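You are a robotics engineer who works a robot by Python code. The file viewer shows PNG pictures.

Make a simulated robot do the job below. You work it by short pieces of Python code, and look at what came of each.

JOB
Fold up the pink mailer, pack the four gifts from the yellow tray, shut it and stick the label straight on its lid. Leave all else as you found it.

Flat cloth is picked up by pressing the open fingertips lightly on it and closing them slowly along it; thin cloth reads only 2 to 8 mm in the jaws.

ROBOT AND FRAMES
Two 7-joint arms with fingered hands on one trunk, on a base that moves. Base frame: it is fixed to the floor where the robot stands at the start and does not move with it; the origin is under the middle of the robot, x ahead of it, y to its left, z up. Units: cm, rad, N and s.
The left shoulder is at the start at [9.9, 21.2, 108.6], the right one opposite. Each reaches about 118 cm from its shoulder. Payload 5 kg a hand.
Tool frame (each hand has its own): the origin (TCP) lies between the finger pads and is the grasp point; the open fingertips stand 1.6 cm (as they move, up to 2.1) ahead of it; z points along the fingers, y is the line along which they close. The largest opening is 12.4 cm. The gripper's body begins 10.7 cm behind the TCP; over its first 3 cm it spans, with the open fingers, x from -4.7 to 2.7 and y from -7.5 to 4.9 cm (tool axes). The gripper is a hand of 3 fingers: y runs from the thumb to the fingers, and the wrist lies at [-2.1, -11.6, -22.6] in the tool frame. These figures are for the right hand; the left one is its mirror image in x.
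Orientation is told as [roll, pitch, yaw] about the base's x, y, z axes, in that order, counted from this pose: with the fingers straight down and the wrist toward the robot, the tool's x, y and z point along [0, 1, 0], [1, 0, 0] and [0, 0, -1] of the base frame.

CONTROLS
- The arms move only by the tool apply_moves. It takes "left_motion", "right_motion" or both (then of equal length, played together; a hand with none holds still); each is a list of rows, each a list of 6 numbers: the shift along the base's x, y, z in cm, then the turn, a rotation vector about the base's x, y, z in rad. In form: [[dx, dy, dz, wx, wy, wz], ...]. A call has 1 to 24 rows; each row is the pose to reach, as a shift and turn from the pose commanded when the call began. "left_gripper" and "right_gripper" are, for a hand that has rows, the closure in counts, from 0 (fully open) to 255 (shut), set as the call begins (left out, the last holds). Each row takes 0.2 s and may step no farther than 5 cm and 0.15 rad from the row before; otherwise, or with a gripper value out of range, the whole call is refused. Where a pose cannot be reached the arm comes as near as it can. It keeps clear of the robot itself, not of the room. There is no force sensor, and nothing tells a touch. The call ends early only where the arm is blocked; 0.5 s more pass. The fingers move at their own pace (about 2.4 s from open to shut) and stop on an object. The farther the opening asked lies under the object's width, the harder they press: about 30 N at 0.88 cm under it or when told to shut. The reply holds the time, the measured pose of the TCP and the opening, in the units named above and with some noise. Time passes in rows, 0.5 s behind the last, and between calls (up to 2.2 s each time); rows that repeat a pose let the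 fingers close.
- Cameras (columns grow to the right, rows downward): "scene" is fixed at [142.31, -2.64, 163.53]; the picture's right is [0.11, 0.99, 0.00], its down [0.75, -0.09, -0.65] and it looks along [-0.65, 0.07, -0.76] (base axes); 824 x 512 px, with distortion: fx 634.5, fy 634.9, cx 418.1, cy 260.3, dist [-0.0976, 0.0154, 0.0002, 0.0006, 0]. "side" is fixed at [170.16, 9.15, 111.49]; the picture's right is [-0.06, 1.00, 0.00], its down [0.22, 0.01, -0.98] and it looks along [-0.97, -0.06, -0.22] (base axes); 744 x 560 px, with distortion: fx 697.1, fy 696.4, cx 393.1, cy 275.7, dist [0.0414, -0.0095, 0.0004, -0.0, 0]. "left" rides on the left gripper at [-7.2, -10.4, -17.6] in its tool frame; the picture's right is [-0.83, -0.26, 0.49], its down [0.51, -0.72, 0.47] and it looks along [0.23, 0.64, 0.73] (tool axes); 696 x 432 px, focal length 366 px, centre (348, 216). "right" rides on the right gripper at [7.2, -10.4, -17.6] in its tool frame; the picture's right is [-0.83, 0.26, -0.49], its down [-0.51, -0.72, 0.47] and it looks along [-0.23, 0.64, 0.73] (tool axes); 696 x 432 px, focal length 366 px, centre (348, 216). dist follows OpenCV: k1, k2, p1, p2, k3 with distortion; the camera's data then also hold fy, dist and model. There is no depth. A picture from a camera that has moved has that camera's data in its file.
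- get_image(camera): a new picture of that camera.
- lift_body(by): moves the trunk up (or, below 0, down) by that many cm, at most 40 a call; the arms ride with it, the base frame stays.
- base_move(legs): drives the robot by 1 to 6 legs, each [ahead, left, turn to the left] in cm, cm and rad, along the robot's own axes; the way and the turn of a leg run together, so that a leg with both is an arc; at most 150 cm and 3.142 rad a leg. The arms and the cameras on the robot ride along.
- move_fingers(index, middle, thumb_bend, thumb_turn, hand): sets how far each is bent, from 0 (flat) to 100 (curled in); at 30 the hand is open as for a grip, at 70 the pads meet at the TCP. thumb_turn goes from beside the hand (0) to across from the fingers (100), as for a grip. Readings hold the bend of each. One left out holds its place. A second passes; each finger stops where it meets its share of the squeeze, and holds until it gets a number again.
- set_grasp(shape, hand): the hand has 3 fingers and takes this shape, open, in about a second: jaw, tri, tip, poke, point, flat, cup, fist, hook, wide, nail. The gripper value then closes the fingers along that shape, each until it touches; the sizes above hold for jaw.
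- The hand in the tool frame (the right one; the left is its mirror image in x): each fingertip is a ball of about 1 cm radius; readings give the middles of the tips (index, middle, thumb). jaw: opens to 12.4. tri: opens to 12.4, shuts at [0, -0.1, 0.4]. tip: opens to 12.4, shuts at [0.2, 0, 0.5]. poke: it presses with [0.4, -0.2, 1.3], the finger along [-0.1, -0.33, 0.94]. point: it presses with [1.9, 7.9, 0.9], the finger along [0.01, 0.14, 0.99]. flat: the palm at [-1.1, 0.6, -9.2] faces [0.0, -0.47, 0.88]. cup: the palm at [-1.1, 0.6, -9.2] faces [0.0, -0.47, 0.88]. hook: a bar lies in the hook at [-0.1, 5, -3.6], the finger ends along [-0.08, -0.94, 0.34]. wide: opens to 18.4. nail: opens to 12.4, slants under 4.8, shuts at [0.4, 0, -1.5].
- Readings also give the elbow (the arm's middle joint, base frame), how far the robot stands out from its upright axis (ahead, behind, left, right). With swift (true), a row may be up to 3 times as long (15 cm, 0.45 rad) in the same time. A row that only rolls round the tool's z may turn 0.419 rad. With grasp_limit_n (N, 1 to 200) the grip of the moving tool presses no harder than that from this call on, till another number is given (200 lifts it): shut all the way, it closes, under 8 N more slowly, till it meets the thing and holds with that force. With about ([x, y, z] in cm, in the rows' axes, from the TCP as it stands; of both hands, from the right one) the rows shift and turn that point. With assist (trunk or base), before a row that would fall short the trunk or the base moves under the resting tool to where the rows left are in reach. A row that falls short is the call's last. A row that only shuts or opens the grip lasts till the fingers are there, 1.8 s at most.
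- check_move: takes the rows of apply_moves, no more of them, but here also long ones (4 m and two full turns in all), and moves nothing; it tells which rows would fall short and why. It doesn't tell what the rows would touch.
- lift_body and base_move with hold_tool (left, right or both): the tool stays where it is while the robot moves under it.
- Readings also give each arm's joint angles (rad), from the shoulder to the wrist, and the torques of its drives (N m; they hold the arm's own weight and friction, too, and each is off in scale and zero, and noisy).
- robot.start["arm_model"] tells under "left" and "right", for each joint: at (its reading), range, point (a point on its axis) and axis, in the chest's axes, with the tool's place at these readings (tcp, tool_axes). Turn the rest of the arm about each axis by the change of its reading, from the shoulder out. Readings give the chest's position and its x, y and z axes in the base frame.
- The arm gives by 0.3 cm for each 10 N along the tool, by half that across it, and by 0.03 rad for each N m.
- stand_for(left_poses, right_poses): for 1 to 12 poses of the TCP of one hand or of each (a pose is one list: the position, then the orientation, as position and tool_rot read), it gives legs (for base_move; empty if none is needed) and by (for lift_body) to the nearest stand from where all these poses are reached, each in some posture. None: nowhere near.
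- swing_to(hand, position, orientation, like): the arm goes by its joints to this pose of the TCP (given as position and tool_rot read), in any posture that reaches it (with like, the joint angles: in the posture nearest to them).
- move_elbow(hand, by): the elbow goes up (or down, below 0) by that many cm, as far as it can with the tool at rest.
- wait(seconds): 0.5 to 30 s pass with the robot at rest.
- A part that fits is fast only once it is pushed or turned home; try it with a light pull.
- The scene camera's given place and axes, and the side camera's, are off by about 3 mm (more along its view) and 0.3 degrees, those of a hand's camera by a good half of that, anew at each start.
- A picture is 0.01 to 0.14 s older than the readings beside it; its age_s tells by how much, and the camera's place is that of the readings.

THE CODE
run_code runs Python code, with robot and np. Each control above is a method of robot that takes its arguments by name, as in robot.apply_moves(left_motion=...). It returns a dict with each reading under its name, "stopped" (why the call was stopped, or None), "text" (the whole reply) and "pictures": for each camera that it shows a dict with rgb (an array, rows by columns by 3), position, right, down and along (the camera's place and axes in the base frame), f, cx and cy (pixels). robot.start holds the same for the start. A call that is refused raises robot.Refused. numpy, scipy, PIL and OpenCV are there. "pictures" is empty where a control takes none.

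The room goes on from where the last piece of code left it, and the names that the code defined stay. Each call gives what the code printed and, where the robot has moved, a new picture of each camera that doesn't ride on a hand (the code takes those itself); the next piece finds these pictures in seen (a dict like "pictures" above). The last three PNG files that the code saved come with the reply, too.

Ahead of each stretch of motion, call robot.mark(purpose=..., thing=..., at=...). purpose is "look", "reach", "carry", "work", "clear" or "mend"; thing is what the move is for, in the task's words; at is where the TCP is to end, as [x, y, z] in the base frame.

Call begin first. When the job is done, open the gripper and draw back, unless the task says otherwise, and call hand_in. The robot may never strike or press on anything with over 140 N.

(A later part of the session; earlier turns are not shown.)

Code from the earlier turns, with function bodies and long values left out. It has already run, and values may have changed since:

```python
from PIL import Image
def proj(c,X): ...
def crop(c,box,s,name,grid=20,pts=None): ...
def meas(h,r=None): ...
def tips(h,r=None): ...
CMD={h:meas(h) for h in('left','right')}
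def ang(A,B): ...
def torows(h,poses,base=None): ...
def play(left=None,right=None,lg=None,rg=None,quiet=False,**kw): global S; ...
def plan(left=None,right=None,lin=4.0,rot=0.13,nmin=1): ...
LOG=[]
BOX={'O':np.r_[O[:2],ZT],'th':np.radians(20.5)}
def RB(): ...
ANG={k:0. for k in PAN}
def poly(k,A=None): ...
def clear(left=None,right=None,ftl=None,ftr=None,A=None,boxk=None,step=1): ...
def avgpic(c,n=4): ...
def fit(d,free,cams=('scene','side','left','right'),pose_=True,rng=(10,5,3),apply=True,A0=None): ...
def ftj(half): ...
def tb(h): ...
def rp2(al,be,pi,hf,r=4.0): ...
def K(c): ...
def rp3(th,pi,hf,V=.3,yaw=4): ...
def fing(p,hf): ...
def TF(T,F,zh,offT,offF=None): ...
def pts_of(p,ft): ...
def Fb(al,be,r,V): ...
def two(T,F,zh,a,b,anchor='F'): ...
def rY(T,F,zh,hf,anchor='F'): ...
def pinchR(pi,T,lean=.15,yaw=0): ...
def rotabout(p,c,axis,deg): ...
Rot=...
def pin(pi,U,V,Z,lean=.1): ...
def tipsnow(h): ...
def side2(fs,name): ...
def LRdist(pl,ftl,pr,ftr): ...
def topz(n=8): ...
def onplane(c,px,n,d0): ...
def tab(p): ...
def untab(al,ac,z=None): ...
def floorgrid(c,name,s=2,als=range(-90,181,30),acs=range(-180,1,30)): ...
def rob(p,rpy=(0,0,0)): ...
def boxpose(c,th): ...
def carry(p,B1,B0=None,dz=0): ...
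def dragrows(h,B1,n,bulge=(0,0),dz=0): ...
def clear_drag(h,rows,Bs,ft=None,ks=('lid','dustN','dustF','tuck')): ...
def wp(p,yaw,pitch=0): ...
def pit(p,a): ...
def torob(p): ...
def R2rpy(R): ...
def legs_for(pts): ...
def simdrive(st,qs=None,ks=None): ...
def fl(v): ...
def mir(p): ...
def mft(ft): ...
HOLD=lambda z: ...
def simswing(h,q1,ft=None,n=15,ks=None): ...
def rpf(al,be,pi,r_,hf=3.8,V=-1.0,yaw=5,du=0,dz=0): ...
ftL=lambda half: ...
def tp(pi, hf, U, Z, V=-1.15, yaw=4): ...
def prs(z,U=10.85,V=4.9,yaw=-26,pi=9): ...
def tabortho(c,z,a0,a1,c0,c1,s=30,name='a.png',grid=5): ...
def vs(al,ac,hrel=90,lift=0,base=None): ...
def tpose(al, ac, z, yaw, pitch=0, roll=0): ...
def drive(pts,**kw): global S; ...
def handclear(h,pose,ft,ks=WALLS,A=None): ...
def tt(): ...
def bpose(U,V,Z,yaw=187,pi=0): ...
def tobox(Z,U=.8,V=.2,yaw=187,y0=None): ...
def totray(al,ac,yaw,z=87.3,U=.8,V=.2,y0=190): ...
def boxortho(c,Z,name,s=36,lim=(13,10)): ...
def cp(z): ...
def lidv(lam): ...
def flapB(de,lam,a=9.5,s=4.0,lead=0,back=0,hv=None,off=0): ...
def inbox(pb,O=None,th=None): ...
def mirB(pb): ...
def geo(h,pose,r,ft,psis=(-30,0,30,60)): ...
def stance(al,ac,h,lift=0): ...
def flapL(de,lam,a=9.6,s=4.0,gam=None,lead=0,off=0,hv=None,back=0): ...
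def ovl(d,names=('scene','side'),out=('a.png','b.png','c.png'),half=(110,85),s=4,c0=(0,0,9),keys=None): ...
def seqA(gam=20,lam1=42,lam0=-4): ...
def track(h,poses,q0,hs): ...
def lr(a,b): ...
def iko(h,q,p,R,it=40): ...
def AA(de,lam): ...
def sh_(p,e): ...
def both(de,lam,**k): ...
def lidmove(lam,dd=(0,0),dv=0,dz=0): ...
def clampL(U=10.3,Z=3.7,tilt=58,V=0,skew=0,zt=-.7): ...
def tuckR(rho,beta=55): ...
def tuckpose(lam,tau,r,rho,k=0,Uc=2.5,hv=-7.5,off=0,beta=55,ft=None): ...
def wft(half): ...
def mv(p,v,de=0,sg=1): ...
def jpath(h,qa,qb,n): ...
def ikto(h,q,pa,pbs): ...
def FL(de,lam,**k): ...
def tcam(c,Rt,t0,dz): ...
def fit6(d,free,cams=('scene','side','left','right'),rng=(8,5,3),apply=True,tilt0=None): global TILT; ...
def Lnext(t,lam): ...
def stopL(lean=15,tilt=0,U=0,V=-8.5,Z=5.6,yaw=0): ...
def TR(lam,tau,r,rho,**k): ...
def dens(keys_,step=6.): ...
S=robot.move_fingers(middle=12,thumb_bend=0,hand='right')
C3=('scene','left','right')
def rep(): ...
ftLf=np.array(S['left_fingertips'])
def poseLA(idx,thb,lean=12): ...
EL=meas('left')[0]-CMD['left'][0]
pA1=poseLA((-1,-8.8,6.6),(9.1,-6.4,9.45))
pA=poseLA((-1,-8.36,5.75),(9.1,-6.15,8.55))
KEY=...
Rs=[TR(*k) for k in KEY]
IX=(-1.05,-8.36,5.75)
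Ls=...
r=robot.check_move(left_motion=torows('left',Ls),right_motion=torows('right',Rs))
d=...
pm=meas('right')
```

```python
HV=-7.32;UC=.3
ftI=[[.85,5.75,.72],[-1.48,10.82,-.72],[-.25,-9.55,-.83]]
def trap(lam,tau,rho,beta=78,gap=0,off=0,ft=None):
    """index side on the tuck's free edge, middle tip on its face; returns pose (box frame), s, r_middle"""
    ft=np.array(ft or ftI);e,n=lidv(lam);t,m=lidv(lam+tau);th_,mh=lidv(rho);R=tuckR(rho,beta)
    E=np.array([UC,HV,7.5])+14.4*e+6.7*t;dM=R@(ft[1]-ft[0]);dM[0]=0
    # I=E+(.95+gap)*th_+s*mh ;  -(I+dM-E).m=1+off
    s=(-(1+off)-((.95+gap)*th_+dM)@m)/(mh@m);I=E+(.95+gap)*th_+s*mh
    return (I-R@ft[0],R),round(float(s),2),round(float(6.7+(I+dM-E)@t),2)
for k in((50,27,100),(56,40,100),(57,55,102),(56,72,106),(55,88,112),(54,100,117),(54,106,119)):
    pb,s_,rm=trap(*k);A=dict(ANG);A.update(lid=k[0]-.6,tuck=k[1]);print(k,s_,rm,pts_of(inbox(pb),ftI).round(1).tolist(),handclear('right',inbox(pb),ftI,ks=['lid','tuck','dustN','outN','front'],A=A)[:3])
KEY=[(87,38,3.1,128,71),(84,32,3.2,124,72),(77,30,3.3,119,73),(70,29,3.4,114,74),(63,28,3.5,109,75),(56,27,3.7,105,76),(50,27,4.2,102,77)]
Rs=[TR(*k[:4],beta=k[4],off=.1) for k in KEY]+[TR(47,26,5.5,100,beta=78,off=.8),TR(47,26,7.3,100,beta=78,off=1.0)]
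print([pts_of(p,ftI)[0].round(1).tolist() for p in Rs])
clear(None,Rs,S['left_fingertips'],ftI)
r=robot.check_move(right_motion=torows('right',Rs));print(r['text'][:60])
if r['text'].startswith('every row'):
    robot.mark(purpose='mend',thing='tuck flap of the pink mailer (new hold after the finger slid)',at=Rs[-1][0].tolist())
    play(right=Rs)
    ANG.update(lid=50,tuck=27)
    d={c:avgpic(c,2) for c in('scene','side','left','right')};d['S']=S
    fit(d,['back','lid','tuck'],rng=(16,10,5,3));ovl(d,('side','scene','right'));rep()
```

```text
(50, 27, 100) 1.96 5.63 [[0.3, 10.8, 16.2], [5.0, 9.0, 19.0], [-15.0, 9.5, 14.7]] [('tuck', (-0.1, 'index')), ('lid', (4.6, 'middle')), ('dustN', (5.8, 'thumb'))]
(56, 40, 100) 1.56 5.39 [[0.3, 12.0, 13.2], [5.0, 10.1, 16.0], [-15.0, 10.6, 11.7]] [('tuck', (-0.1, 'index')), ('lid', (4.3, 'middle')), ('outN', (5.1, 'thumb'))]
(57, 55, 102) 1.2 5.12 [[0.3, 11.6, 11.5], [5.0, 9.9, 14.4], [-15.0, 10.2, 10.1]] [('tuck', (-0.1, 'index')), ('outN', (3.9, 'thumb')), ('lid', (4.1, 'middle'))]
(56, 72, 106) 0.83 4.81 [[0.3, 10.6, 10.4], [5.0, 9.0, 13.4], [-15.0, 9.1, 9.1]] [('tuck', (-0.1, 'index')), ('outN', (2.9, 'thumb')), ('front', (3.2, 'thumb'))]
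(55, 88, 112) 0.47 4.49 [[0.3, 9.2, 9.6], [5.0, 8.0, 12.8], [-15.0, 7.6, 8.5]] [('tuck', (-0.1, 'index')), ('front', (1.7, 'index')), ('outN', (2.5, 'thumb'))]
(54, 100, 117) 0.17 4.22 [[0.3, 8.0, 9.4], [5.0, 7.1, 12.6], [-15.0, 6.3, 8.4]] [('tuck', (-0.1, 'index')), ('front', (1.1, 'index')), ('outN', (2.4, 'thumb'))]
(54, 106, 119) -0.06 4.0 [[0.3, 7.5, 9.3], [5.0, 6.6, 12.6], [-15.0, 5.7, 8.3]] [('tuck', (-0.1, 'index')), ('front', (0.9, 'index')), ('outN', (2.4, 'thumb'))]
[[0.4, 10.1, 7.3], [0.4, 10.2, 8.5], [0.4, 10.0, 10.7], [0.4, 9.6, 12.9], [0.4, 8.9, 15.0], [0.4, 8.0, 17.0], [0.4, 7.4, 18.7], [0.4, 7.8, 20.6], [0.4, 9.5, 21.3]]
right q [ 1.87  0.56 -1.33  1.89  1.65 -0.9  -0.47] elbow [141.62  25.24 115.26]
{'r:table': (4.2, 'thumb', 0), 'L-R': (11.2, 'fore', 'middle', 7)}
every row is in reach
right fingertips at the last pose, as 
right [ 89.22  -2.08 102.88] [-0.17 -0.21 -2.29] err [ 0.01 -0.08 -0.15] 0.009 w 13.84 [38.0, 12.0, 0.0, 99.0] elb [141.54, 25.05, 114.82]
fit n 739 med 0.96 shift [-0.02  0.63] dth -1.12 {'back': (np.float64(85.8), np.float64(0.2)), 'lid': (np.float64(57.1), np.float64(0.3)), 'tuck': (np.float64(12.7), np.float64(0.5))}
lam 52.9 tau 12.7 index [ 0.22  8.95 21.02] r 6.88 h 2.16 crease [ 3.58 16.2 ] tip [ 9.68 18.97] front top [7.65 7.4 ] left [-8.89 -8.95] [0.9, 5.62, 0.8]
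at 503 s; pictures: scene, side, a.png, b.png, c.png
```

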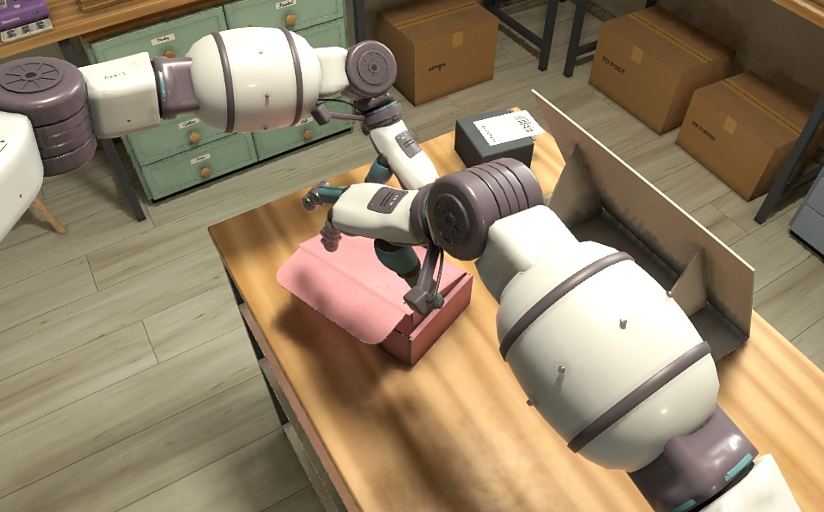

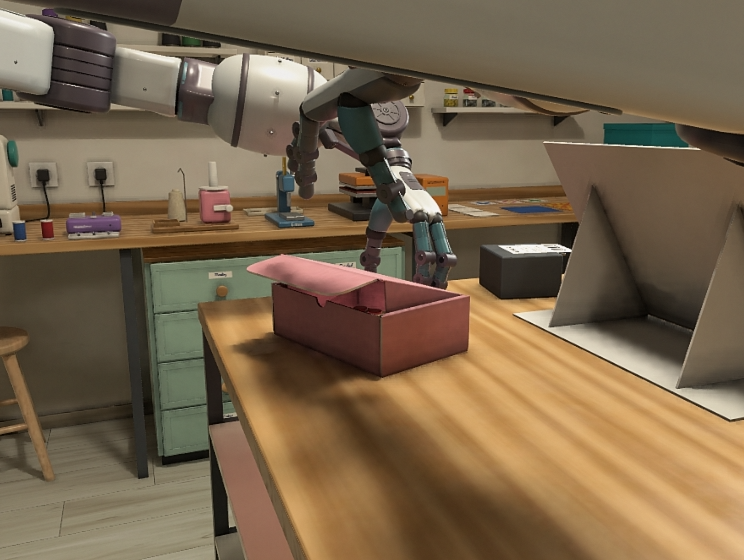

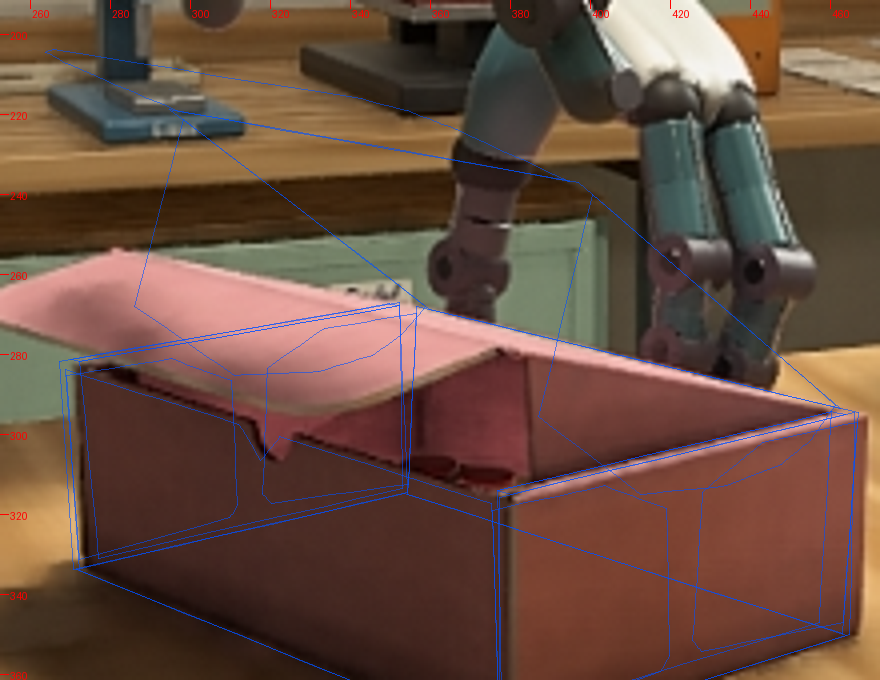

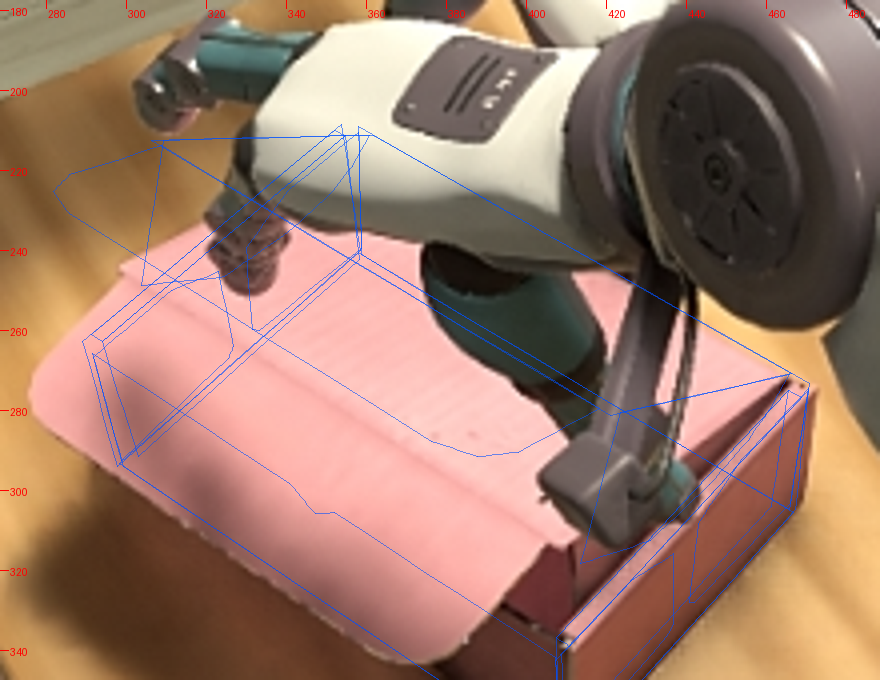

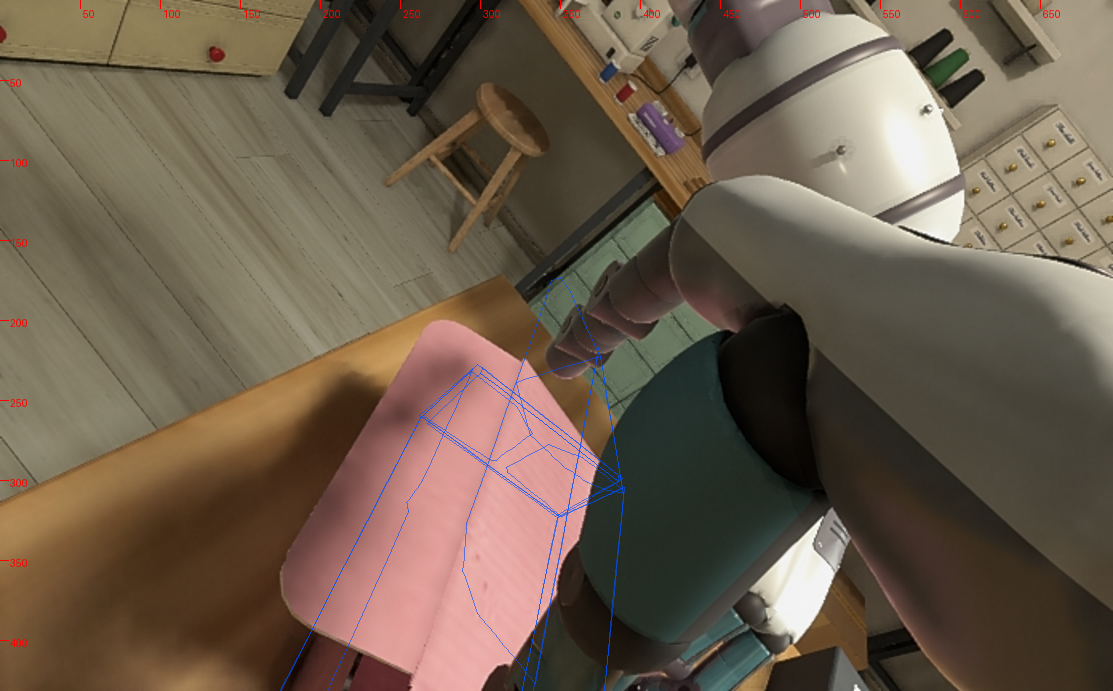

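```python
BOX['O']=BOX['O']-RB()@np.array([-.02,.63,0]);BOX['th']+=np.radians(1.1)
ANG.update(back=90.6,lid=72,tuck=30,front=88,dustF=89,dustN=89)
fit(d,['front','back','lid','tuck'],rng=(12,8,5,3));ovl(d,('side','left','right'));rep();print(tb('left'))
```

```text
fit n 1083 med 0.72 shift [ 0.06 -0.19] dth -1.15 {'front': (np.float64(88.7), np.float64(0.6)), 'back': (np.float64(93.9), np.float64(0.5)), 'lid': (np.float64(69.4), np.float64(0.5)), 'tuck': (np.float64(30.5), np.float64(0.3))}
lam 73.3 tau 30.5 index [ 0.13  9.77 21.02] r 0.52 h 9.78 crease [ 6.94 11.65] tip [13.44 10.05] front top [7.56 7.4 ] left [-8.07 -8.12] [0.9, 5.62, 0.8]
[[ -1.07  -8.07   5.87]
 [ -0.92 -10.44   5.33]
 [  9.72  -8.12   6.41]]
at 503 s; pictures: a.png, b.png, c.png
```

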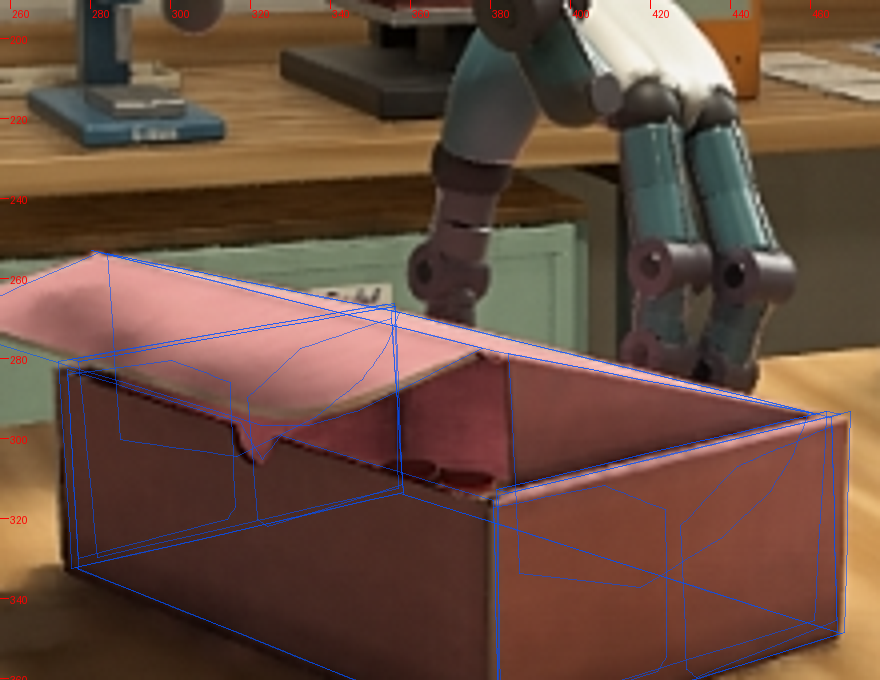

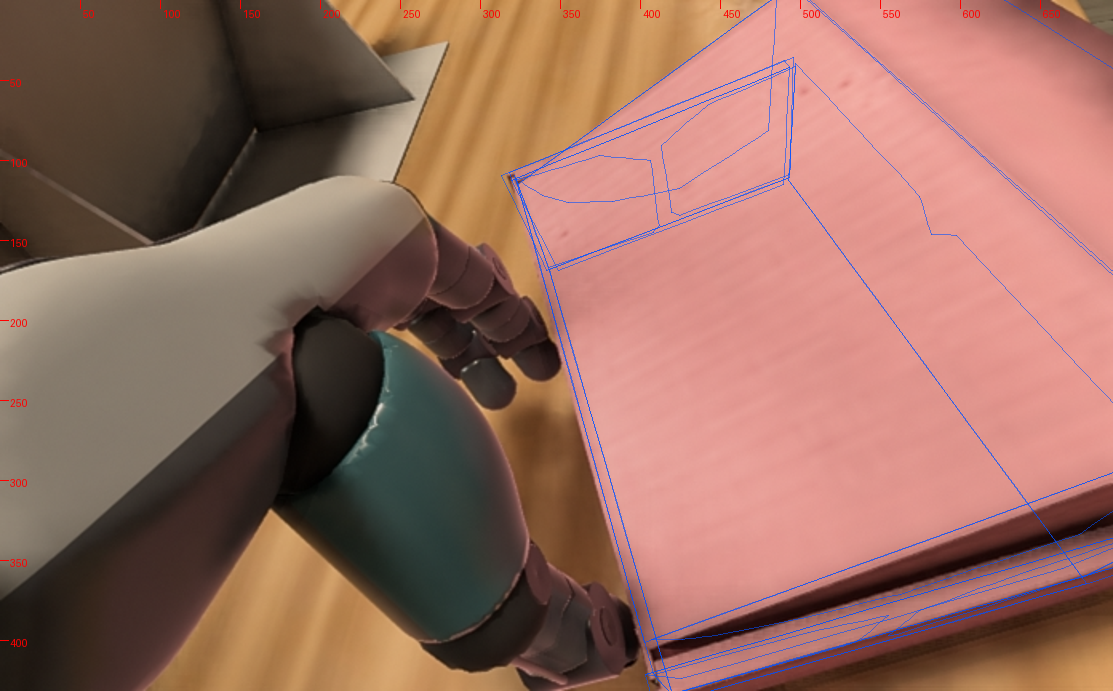

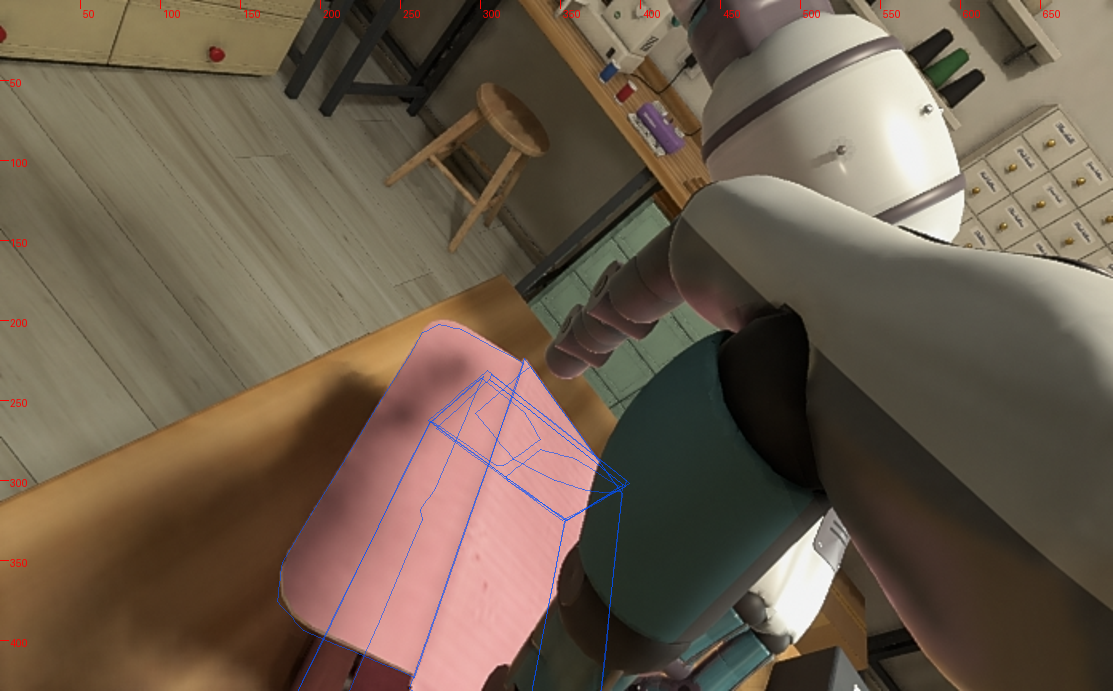

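```python
HV=float(poly('lid')[0,1]);UC=0.1;ftI=[[.88,5.65,.78],[-1.48,10.82,-.72],[-.25,-9.55,-.83]];ER=np.array([.1,-.05,-.05]);print(HV)
def TP(*a,**k): return sh_(inbox(trap(*a,**k)[0]),ER)
p1=TP(73.3,30.5,108,gap=1.0,off=.5);pup=(p1[0]+[0,0,4.5],p1[1])
Rs=plan(right=[pup,p1],lin=3.)['right']+[TP(73.3,30.5,108,gap=.1,off=.4)]+[TP(l,31,108,off=.3) for l in(70,66.5,63,60,57.5)]
for p in Rs: print(pts_of(p,ftI).round(1).tolist(),handclear('right',p,ftI,ks=['lid','tuck','outN','front'])[:1])
r=robot.check_move(right_motion=torows('right',Rs));print(r['text'][:60])
if r['text'].startswith('every row'):
    robot.mark(purpose='work',thing='tuck flap of the pink mailer (raise the lid by its edge)',at=Rs[-1][0].tolist())
    play(right=Rs)
    ANG.update(lid=58-(ANG['back']-90),tuck=31)
    d={c:avgpic(c,2) for c in('scene','side','left','right')};d['S']=S
    fit(d,['lid','tuck'],rng=(14,8,5,3));ovl(d,('side','scene','right'));rep();print(tb('right'))
```

```text
-6.900305119308323
[[0.1, 11.2, 18.8], [4.9, 9.5, 21.8], [-15.1, 9.5, 17.5]] [('lid', (6.7, 'thumb'))]
[[0.1, 12.7, 16.4], [4.9, 11.1, 19.4], [-15.1, 11.1, 15.1]] [('tuck', (4.9, 'index'))]
[[0.1, 14.2, 14.0], [4.9, 12.7, 17.1], [-15.1, 12.6, 12.8]] [('tuck', (2.9, 'index'))]
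[[0.1, 14.8, 11.3], [4.9, 13.4, 14.4], [-15.1, 13.2, 10.1]] [('tuck', (0.8, 'index'))]
[[0.1, 14.8, 8.5], [4.9, 13.4, 11.6], [-15.1, 13.2, 7.3]] [('tuck', (0.4, 'middle'))]
[[0.1, 13.9, 8.6], [4.9, 12.4, 11.7], [-15.1, 12.4, 7.4]] [('tuck', (-0.1, 'index'))]
[[0.1, 13.6, 9.6], [4.9, 12.1, 12.7], [-15.1, 12.0, 8.4]] [('tuck', (-0.8, 'index'))]
[[0.1, 13.3, 10.7], [4.9, 11.8, 13.9], [-15.1, 11.7, 9.6]] [('tuck', (-0.5, 'index'))]
[[0.1, 12.9, 11.8], [4.9, 11.5, 15.0], [-15.1, 11.4, 10.7]] [('tuck', (0.6, 'index'))]
[[0.1, 12.6, 12.8], [4.9, 11.1, 16.0], [-15.1, 11.0, 11.6]] [('tuck', (1.4, 'index'))]
[[0.1, 12.2, 13.6], [4.9, 10.8, 16.7], [-15.1, 10.7, 12.4]] [('tuck', (2.1, 'index'))]
every row is in reach
right fingertips at the last pose, as 
right [91.2  -3.93 95.53] [-0.32 -0.2  -2.28] err [ 0.12 -0.07 -0.04] 0.004 w 13.83 [38.0, 12.0, 0.0, 99.0] elb [144.61, 24.71, 111.46]
fit n 930 med 0.75 shift [ 0.03 -0.08] dth 0.80 {'lid': (np.float64(55.1), np.float64(0.1)), 'tuck': (np.float64(26.3), np.float64(0.3))}
lam 59.0 tau 26.3 index [ 0.23 12.46 13.53] r 6.84 h -1.97 crease [ 5.49 14.93] tip [12.16 15.48] front top [7.56 7.4 ] left [-7.95 -8.11] [0.9, 5.62, 0.8]
[[  0.23  12.46  13.53]
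 [  5.2   10.89  16.61]
 [-14.96  11.05  12.41]]
at 505 s; pictures: scene, side, a.png, b.png, c.png
```

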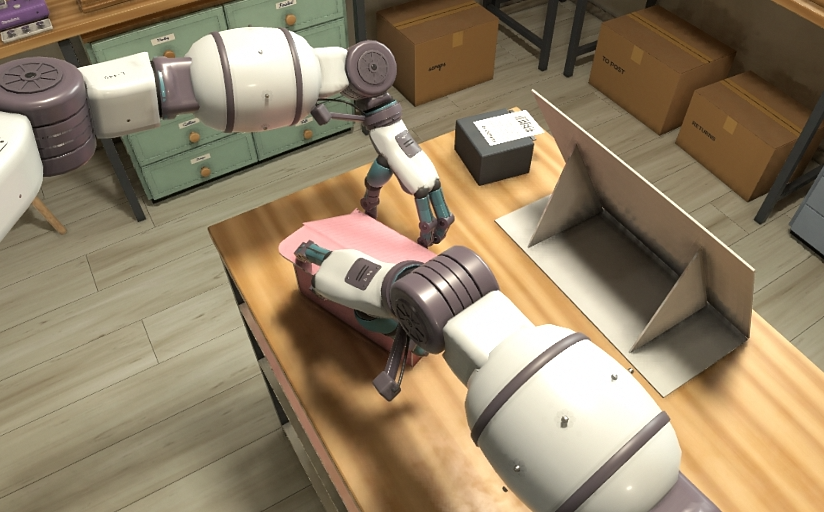

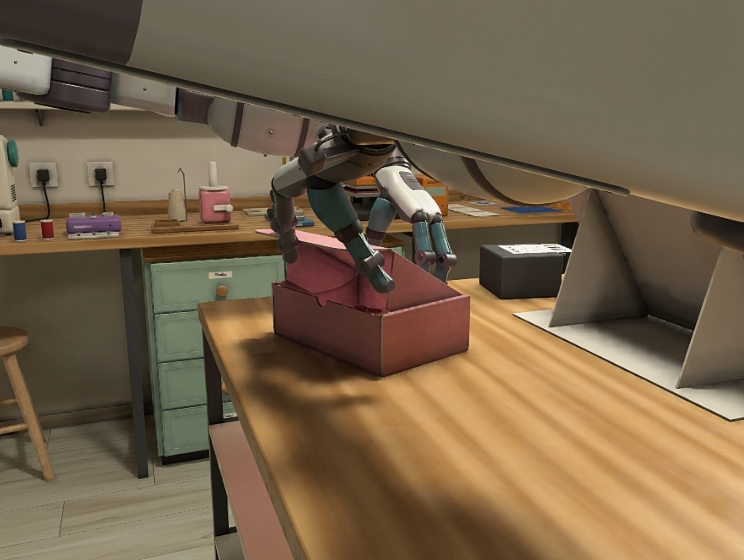

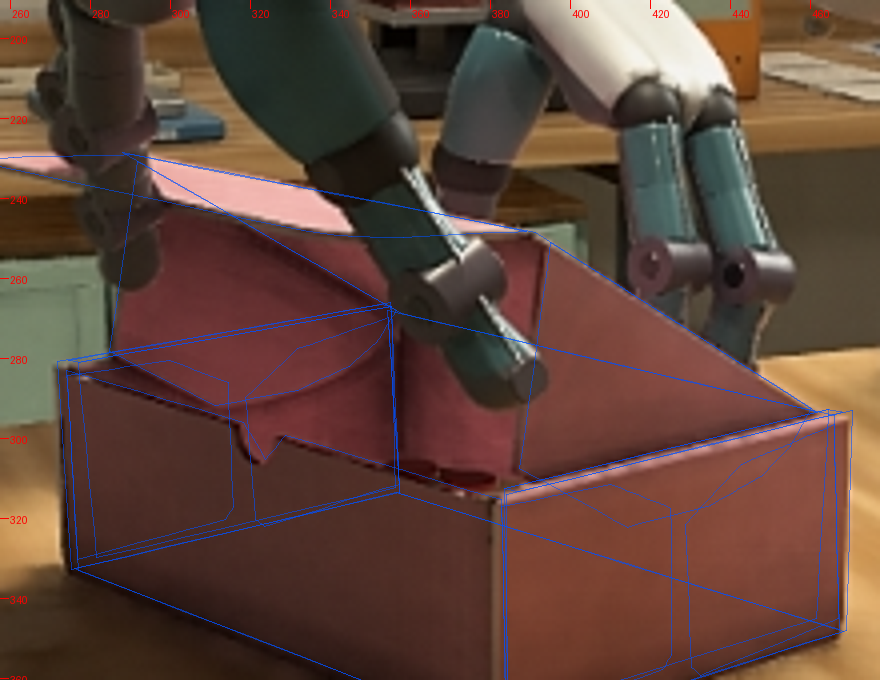

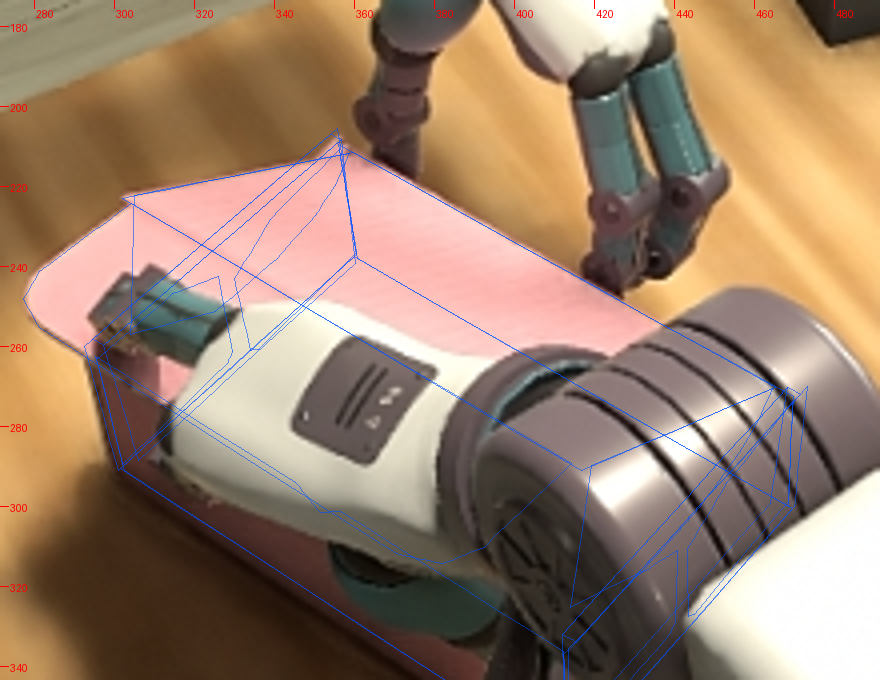

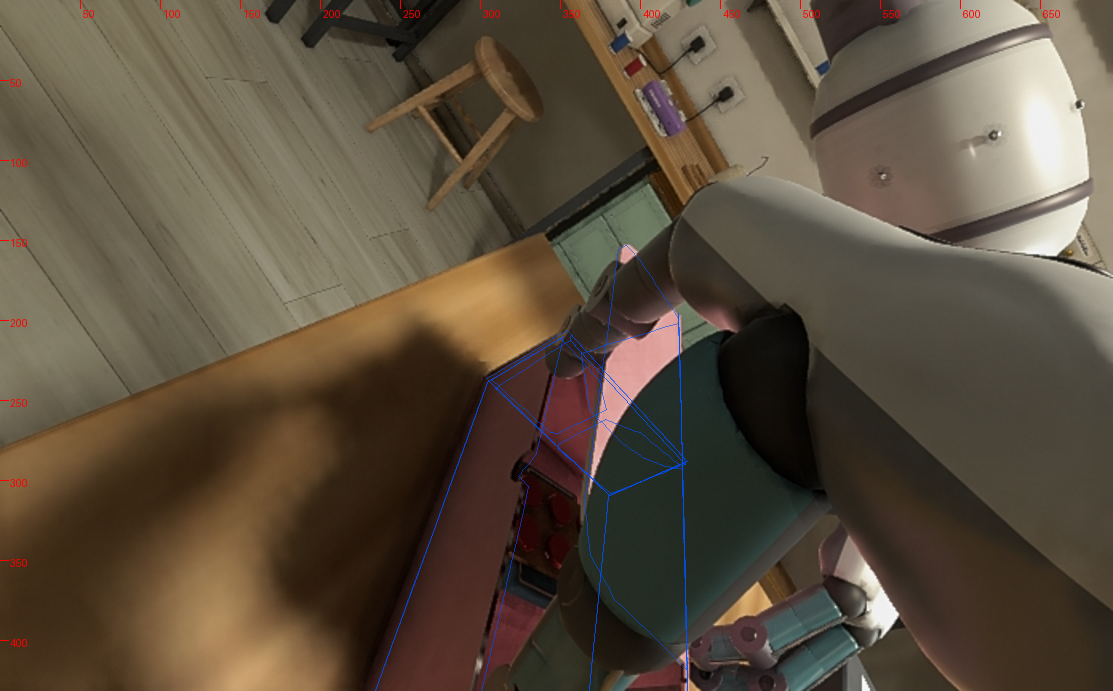

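```python
I1=boxortho(d['right'],3.7,None,s=30)
I3=boxortho(d['side'],3.7,None,s=30)
# the same view from before the box rocked
old=[x for x in LOG if 'S' in x and 'right' in x and abs(x['S']['time']-446)<2 or ('S' in x and 'right' in x and abs(x['S']['time']-449)<1.2)]
print([x['S']['time'] for x in old])
keep=dict(BOX);BOX.update(O=np.array(untab(29.64,18.94,82.1))+Rot.from_euler('z',np.radians(-68.76-90+24.7)).apply([0,.3,0]),th=np.radians(-68.76-90+24.7))
I2=boxortho(old[-1]['right'],3.7,None,s=30);BOX.update(keep)
def bright(I): return Image.fromarray((255*(np.asarray(I)/255.)**.55).astype('u1'))
bright(I1).save('a.png');bright(I2).save('b.png')
```

```text
[445.5, 449.1]
at 505 s; pictures: a.png, b.png
```

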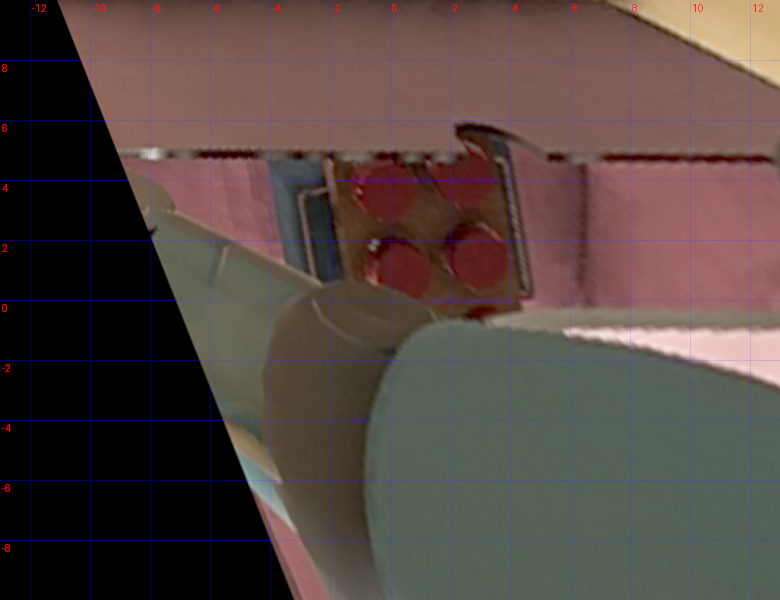

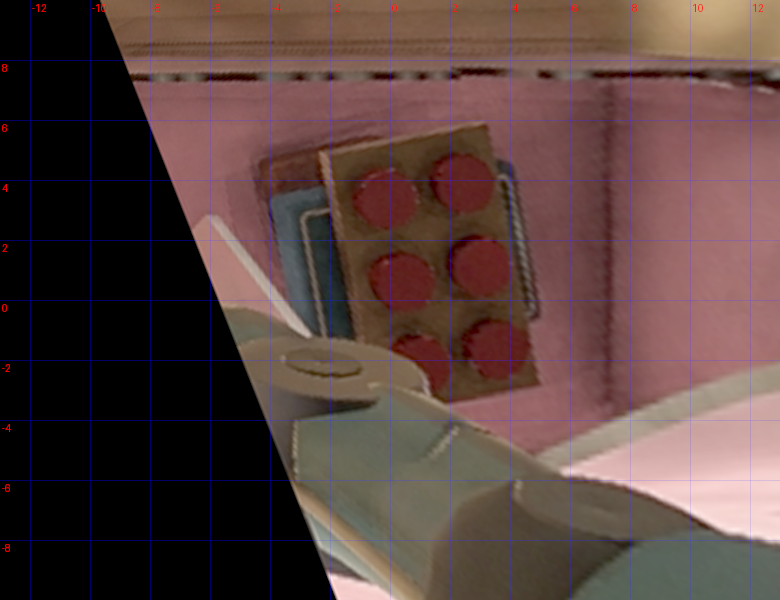

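```python
KEY=[(58.5,33,108),(58.5,41,108),(58.5,49,108),(58,57,108),(58,65,109),(58,73,110),(57.5,80,111),(57,87,112)]
print([trap(*k)[1:] for k in KEY])
Rs=[TP(*k) for k in KEY]
r=robot.check_move(right_motion=torows('right',Rs));print(r['text'][:60])
if r['text'].startswith('every row'):
    robot.mark(purpose='work',thing='tuck flap of the pink mailer (fold it in)',at=Rs[-1][0].tolist())
    play(right=Rs)
    ANG.update(lid=58-(ANG['back']-90),tuck=83)
    d={c:avgpic(c,2) for c in('scene','side','left','right')};d['S']=S
    fit(d,['back','lid','tuck'],rng=(14,8,5,3));ovl(d,('side','scene','right'));rep();print(tb('right'),S['right_fingertips'])
```

```text
[(1.92, 5.53), (1.74, 5.42), (1.55, 5.3), (1.36, 5.16), (1.16, 5.0), (0.93, 4.81), (0.72, 4.63), (0.48, 4.41)]
every row is in reach
right fingertips at the last pose, as 
right [89.52 -2.05 91.05] [-0.39 -0.2  -2.23] err [ 0.28 -0.15 -0.17] 0.022 w 13.87 [38.0, 12.0, 0.0, 99.0] elb [144.69, 24.19, 109.24]
fit n 690 med 0.72 shift [ 0.06 -0.4 ] dth 0.64 {'back': (np.float64(94.2), np.float64(0.2)), 'lid': (np.float64(54.0), np.float64(0.3)), 'tuck': (np.float64(76.9), np.float64(0.2))}
lam 58.2 tau 76.9 index [ 0.06 10.54  9.02] r 7.91 h -0.65 crease [ 5.43 15.09] tip [10.15 10.33] front top [7.56 7.4 ] left [-7.77 -7.99] [0.9, 5.62, 0.8]
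[[  0.06  10.54   9.02]
 [  4.86   9.12  12.41]
 [-15.09   8.7    7.92]] [[0.9, 5.62, 0.8], [-1.72, 10.86, -0.7], [-0.3, -9.54, -0.85]]
at 507 s; pictures: scene, side, a.png, b.png, c.png
```

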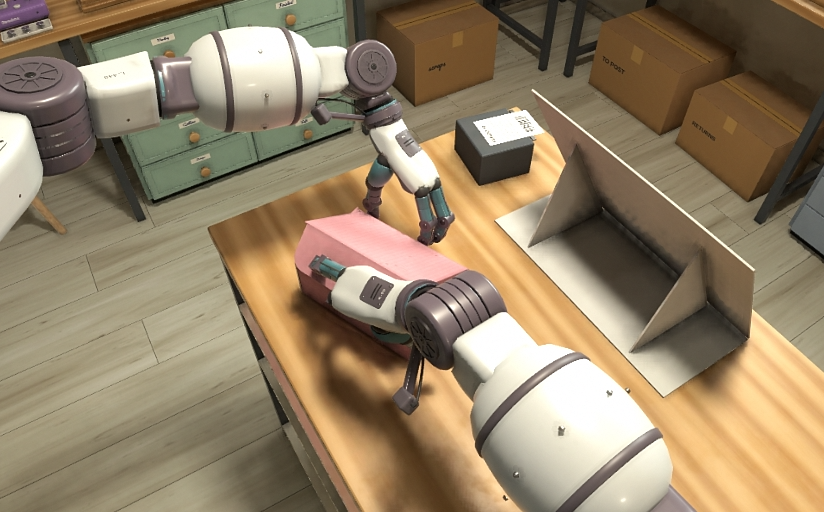

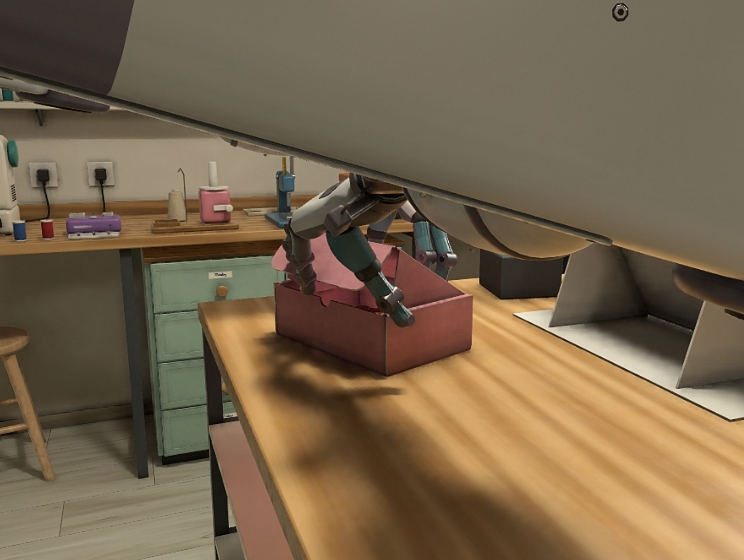

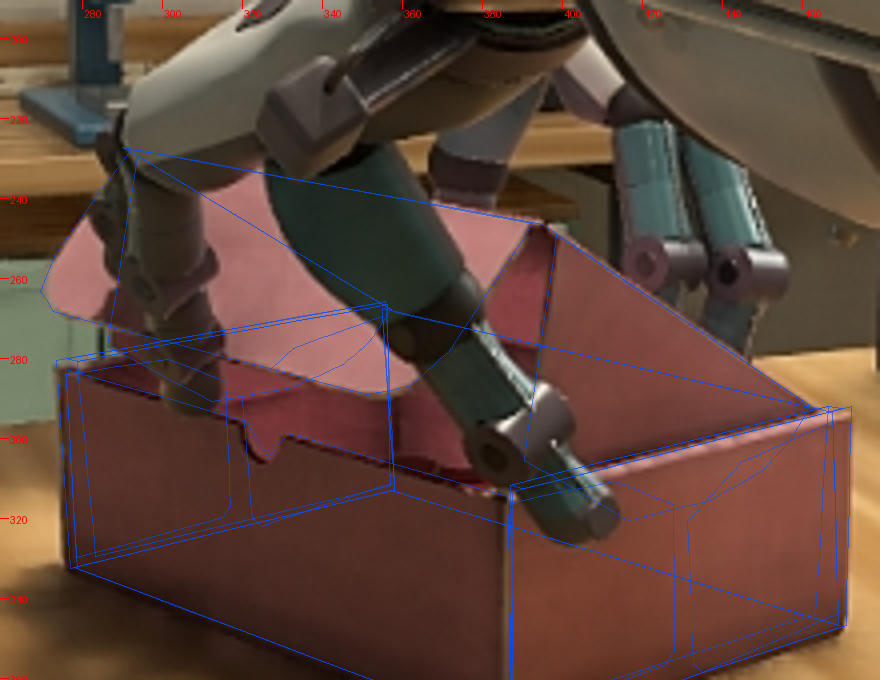

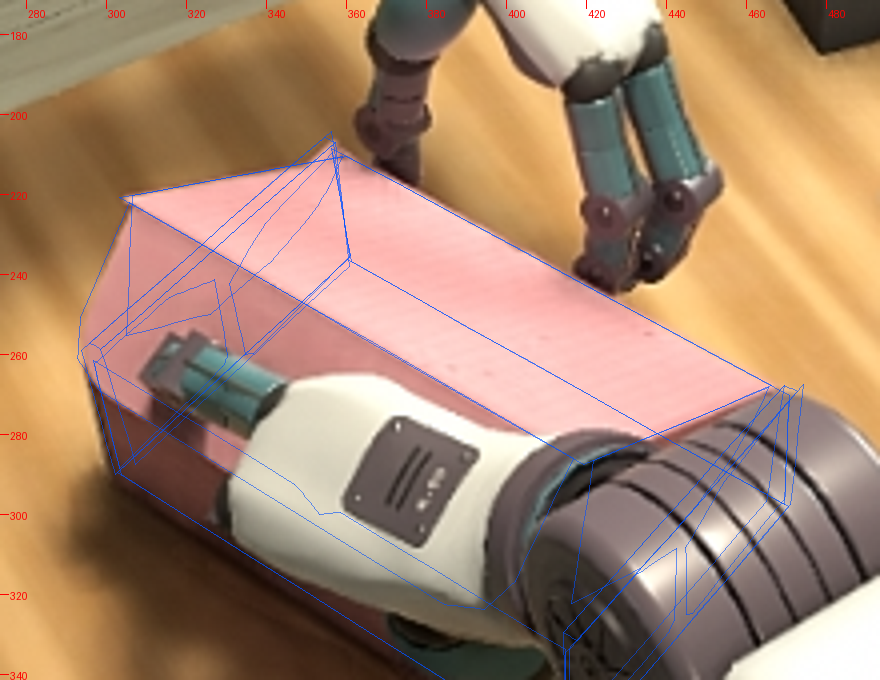

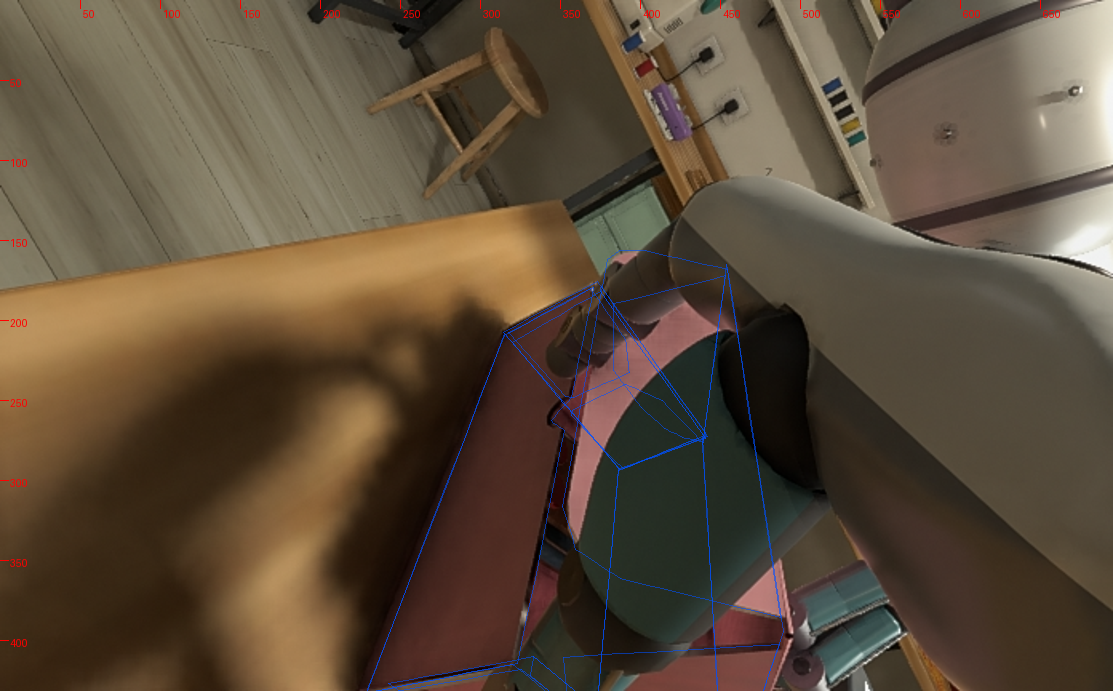

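```python
HV=float(poly('lid')[0,1]);ftI=S['right_fingertips']
ER=np.zeros(3);pn=TP(58.2,78,112);ER=pn[0]-CMD['right'][0];print('offset',ER@RB(),trap(58.2,78,112)[1:])
def TM(lam,tau,r,rho,ex=0):
    R=tuckR(rho,78);uc=UC+(R@(np.array(ftI[1])-ftI[0]))[0];return TR(lam,tau,r,rho,k=1,beta=78,Uc=uc,off=.03-ex)
print(trap(58,96,112)[1:],TP(58,96,112)[0]-TM(58,96,trap(58,96,112)[2],112)[0])
r96=trap(58,96,112)[2]
Rs=[TP(58,84,112),TP(58,90,112),TM(58,96,r96,112,.05),TM(58,101,r96-.08,112,.1),TM(58,106,r96-.15,112,.15)]
for p in Rs: print(pts_of(sh_(p,-ER),ftI).round(1).tolist())
r=robot.check_move(right_motion=torows('right',Rs));print(r['text'][:60])
if r['text'].startswith('every row'):
    play(right=Rs)
    ANG.update(tuck=103)
    d={c:avgpic(c,2) for c in('scene','side','left','right')};d['S']=S
    fit(d,['front','back','lid','tuck'],rng=(12,8,5,3));ovl(d,('side','scene','right'));rep();print(tb('right'),S['right_fingertips'])
```

```text
offset [-0.05  0.45  0.1 ] (0.71, 4.42)
(-0.29, 3.55) [ 0.   -0.    0.02]
[[0.1, 10.2, 9.1], [4.9, 8.7, 12.4], [-15.1, 8.5, 8.1]]
[[0.1, 9.7, 9.0], [4.9, 8.3, 12.4], [-15.1, 8.1, 8.0]]
[[0.1, 9.2, 9.0], [4.9, 7.8, 12.3], [-15.1, 7.6, 8.0]]
[[0.1, 8.9, 8.8], [4.9, 7.4, 12.2], [-15.1, 7.2, 7.9]]
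[[0.1, 8.6, 8.7], [4.9, 7.1, 12.1], [-15.1, 6.9, 7.8]]
every row is in reach
right fingertips at the last pose, as 
right [88.   -0.53 90.7 ] [-0.4  -0.2  -2.23] err [ 0.26 -0.03 -0.  ] 0.013 w 13.82 [38.0, 9.0, 0.0, 99.0] elb [143.72, 24.34, 109.23]
fit n 656 med 0.77 shift [-0.02  0.38] dth -1.90 {'front': (np.float64(90.9), np.float64(0.3)), 'back': (np.float64(91.6), np.float64(0.3)), 'lid': (np.float64(52.9), np.float64(0.4)), 'tuck': (np.float64(102.5), np.float64(0.9))}
lam 54.5 tau 102.5 index [-0.26  7.96  8.63] r 8.01 h 0.29 crease [ 4.57 15.89] tip [7.19 9.72] front top [7.29 7.4 ] left [-8.04 -8.2 ] [0.85, 5.62, 0.83]
[[ -0.26   7.96   8.63]
 [  5.17   6.55  12.76]
 [-15.34   5.65   7.61]] [[0.85, 5.62, 0.83], [-2.23, 11.54, -1.16], [-0.3, -9.54, -0.85]]
at 509 s; pictures: scene, side, a.png, b.png, c.png
```

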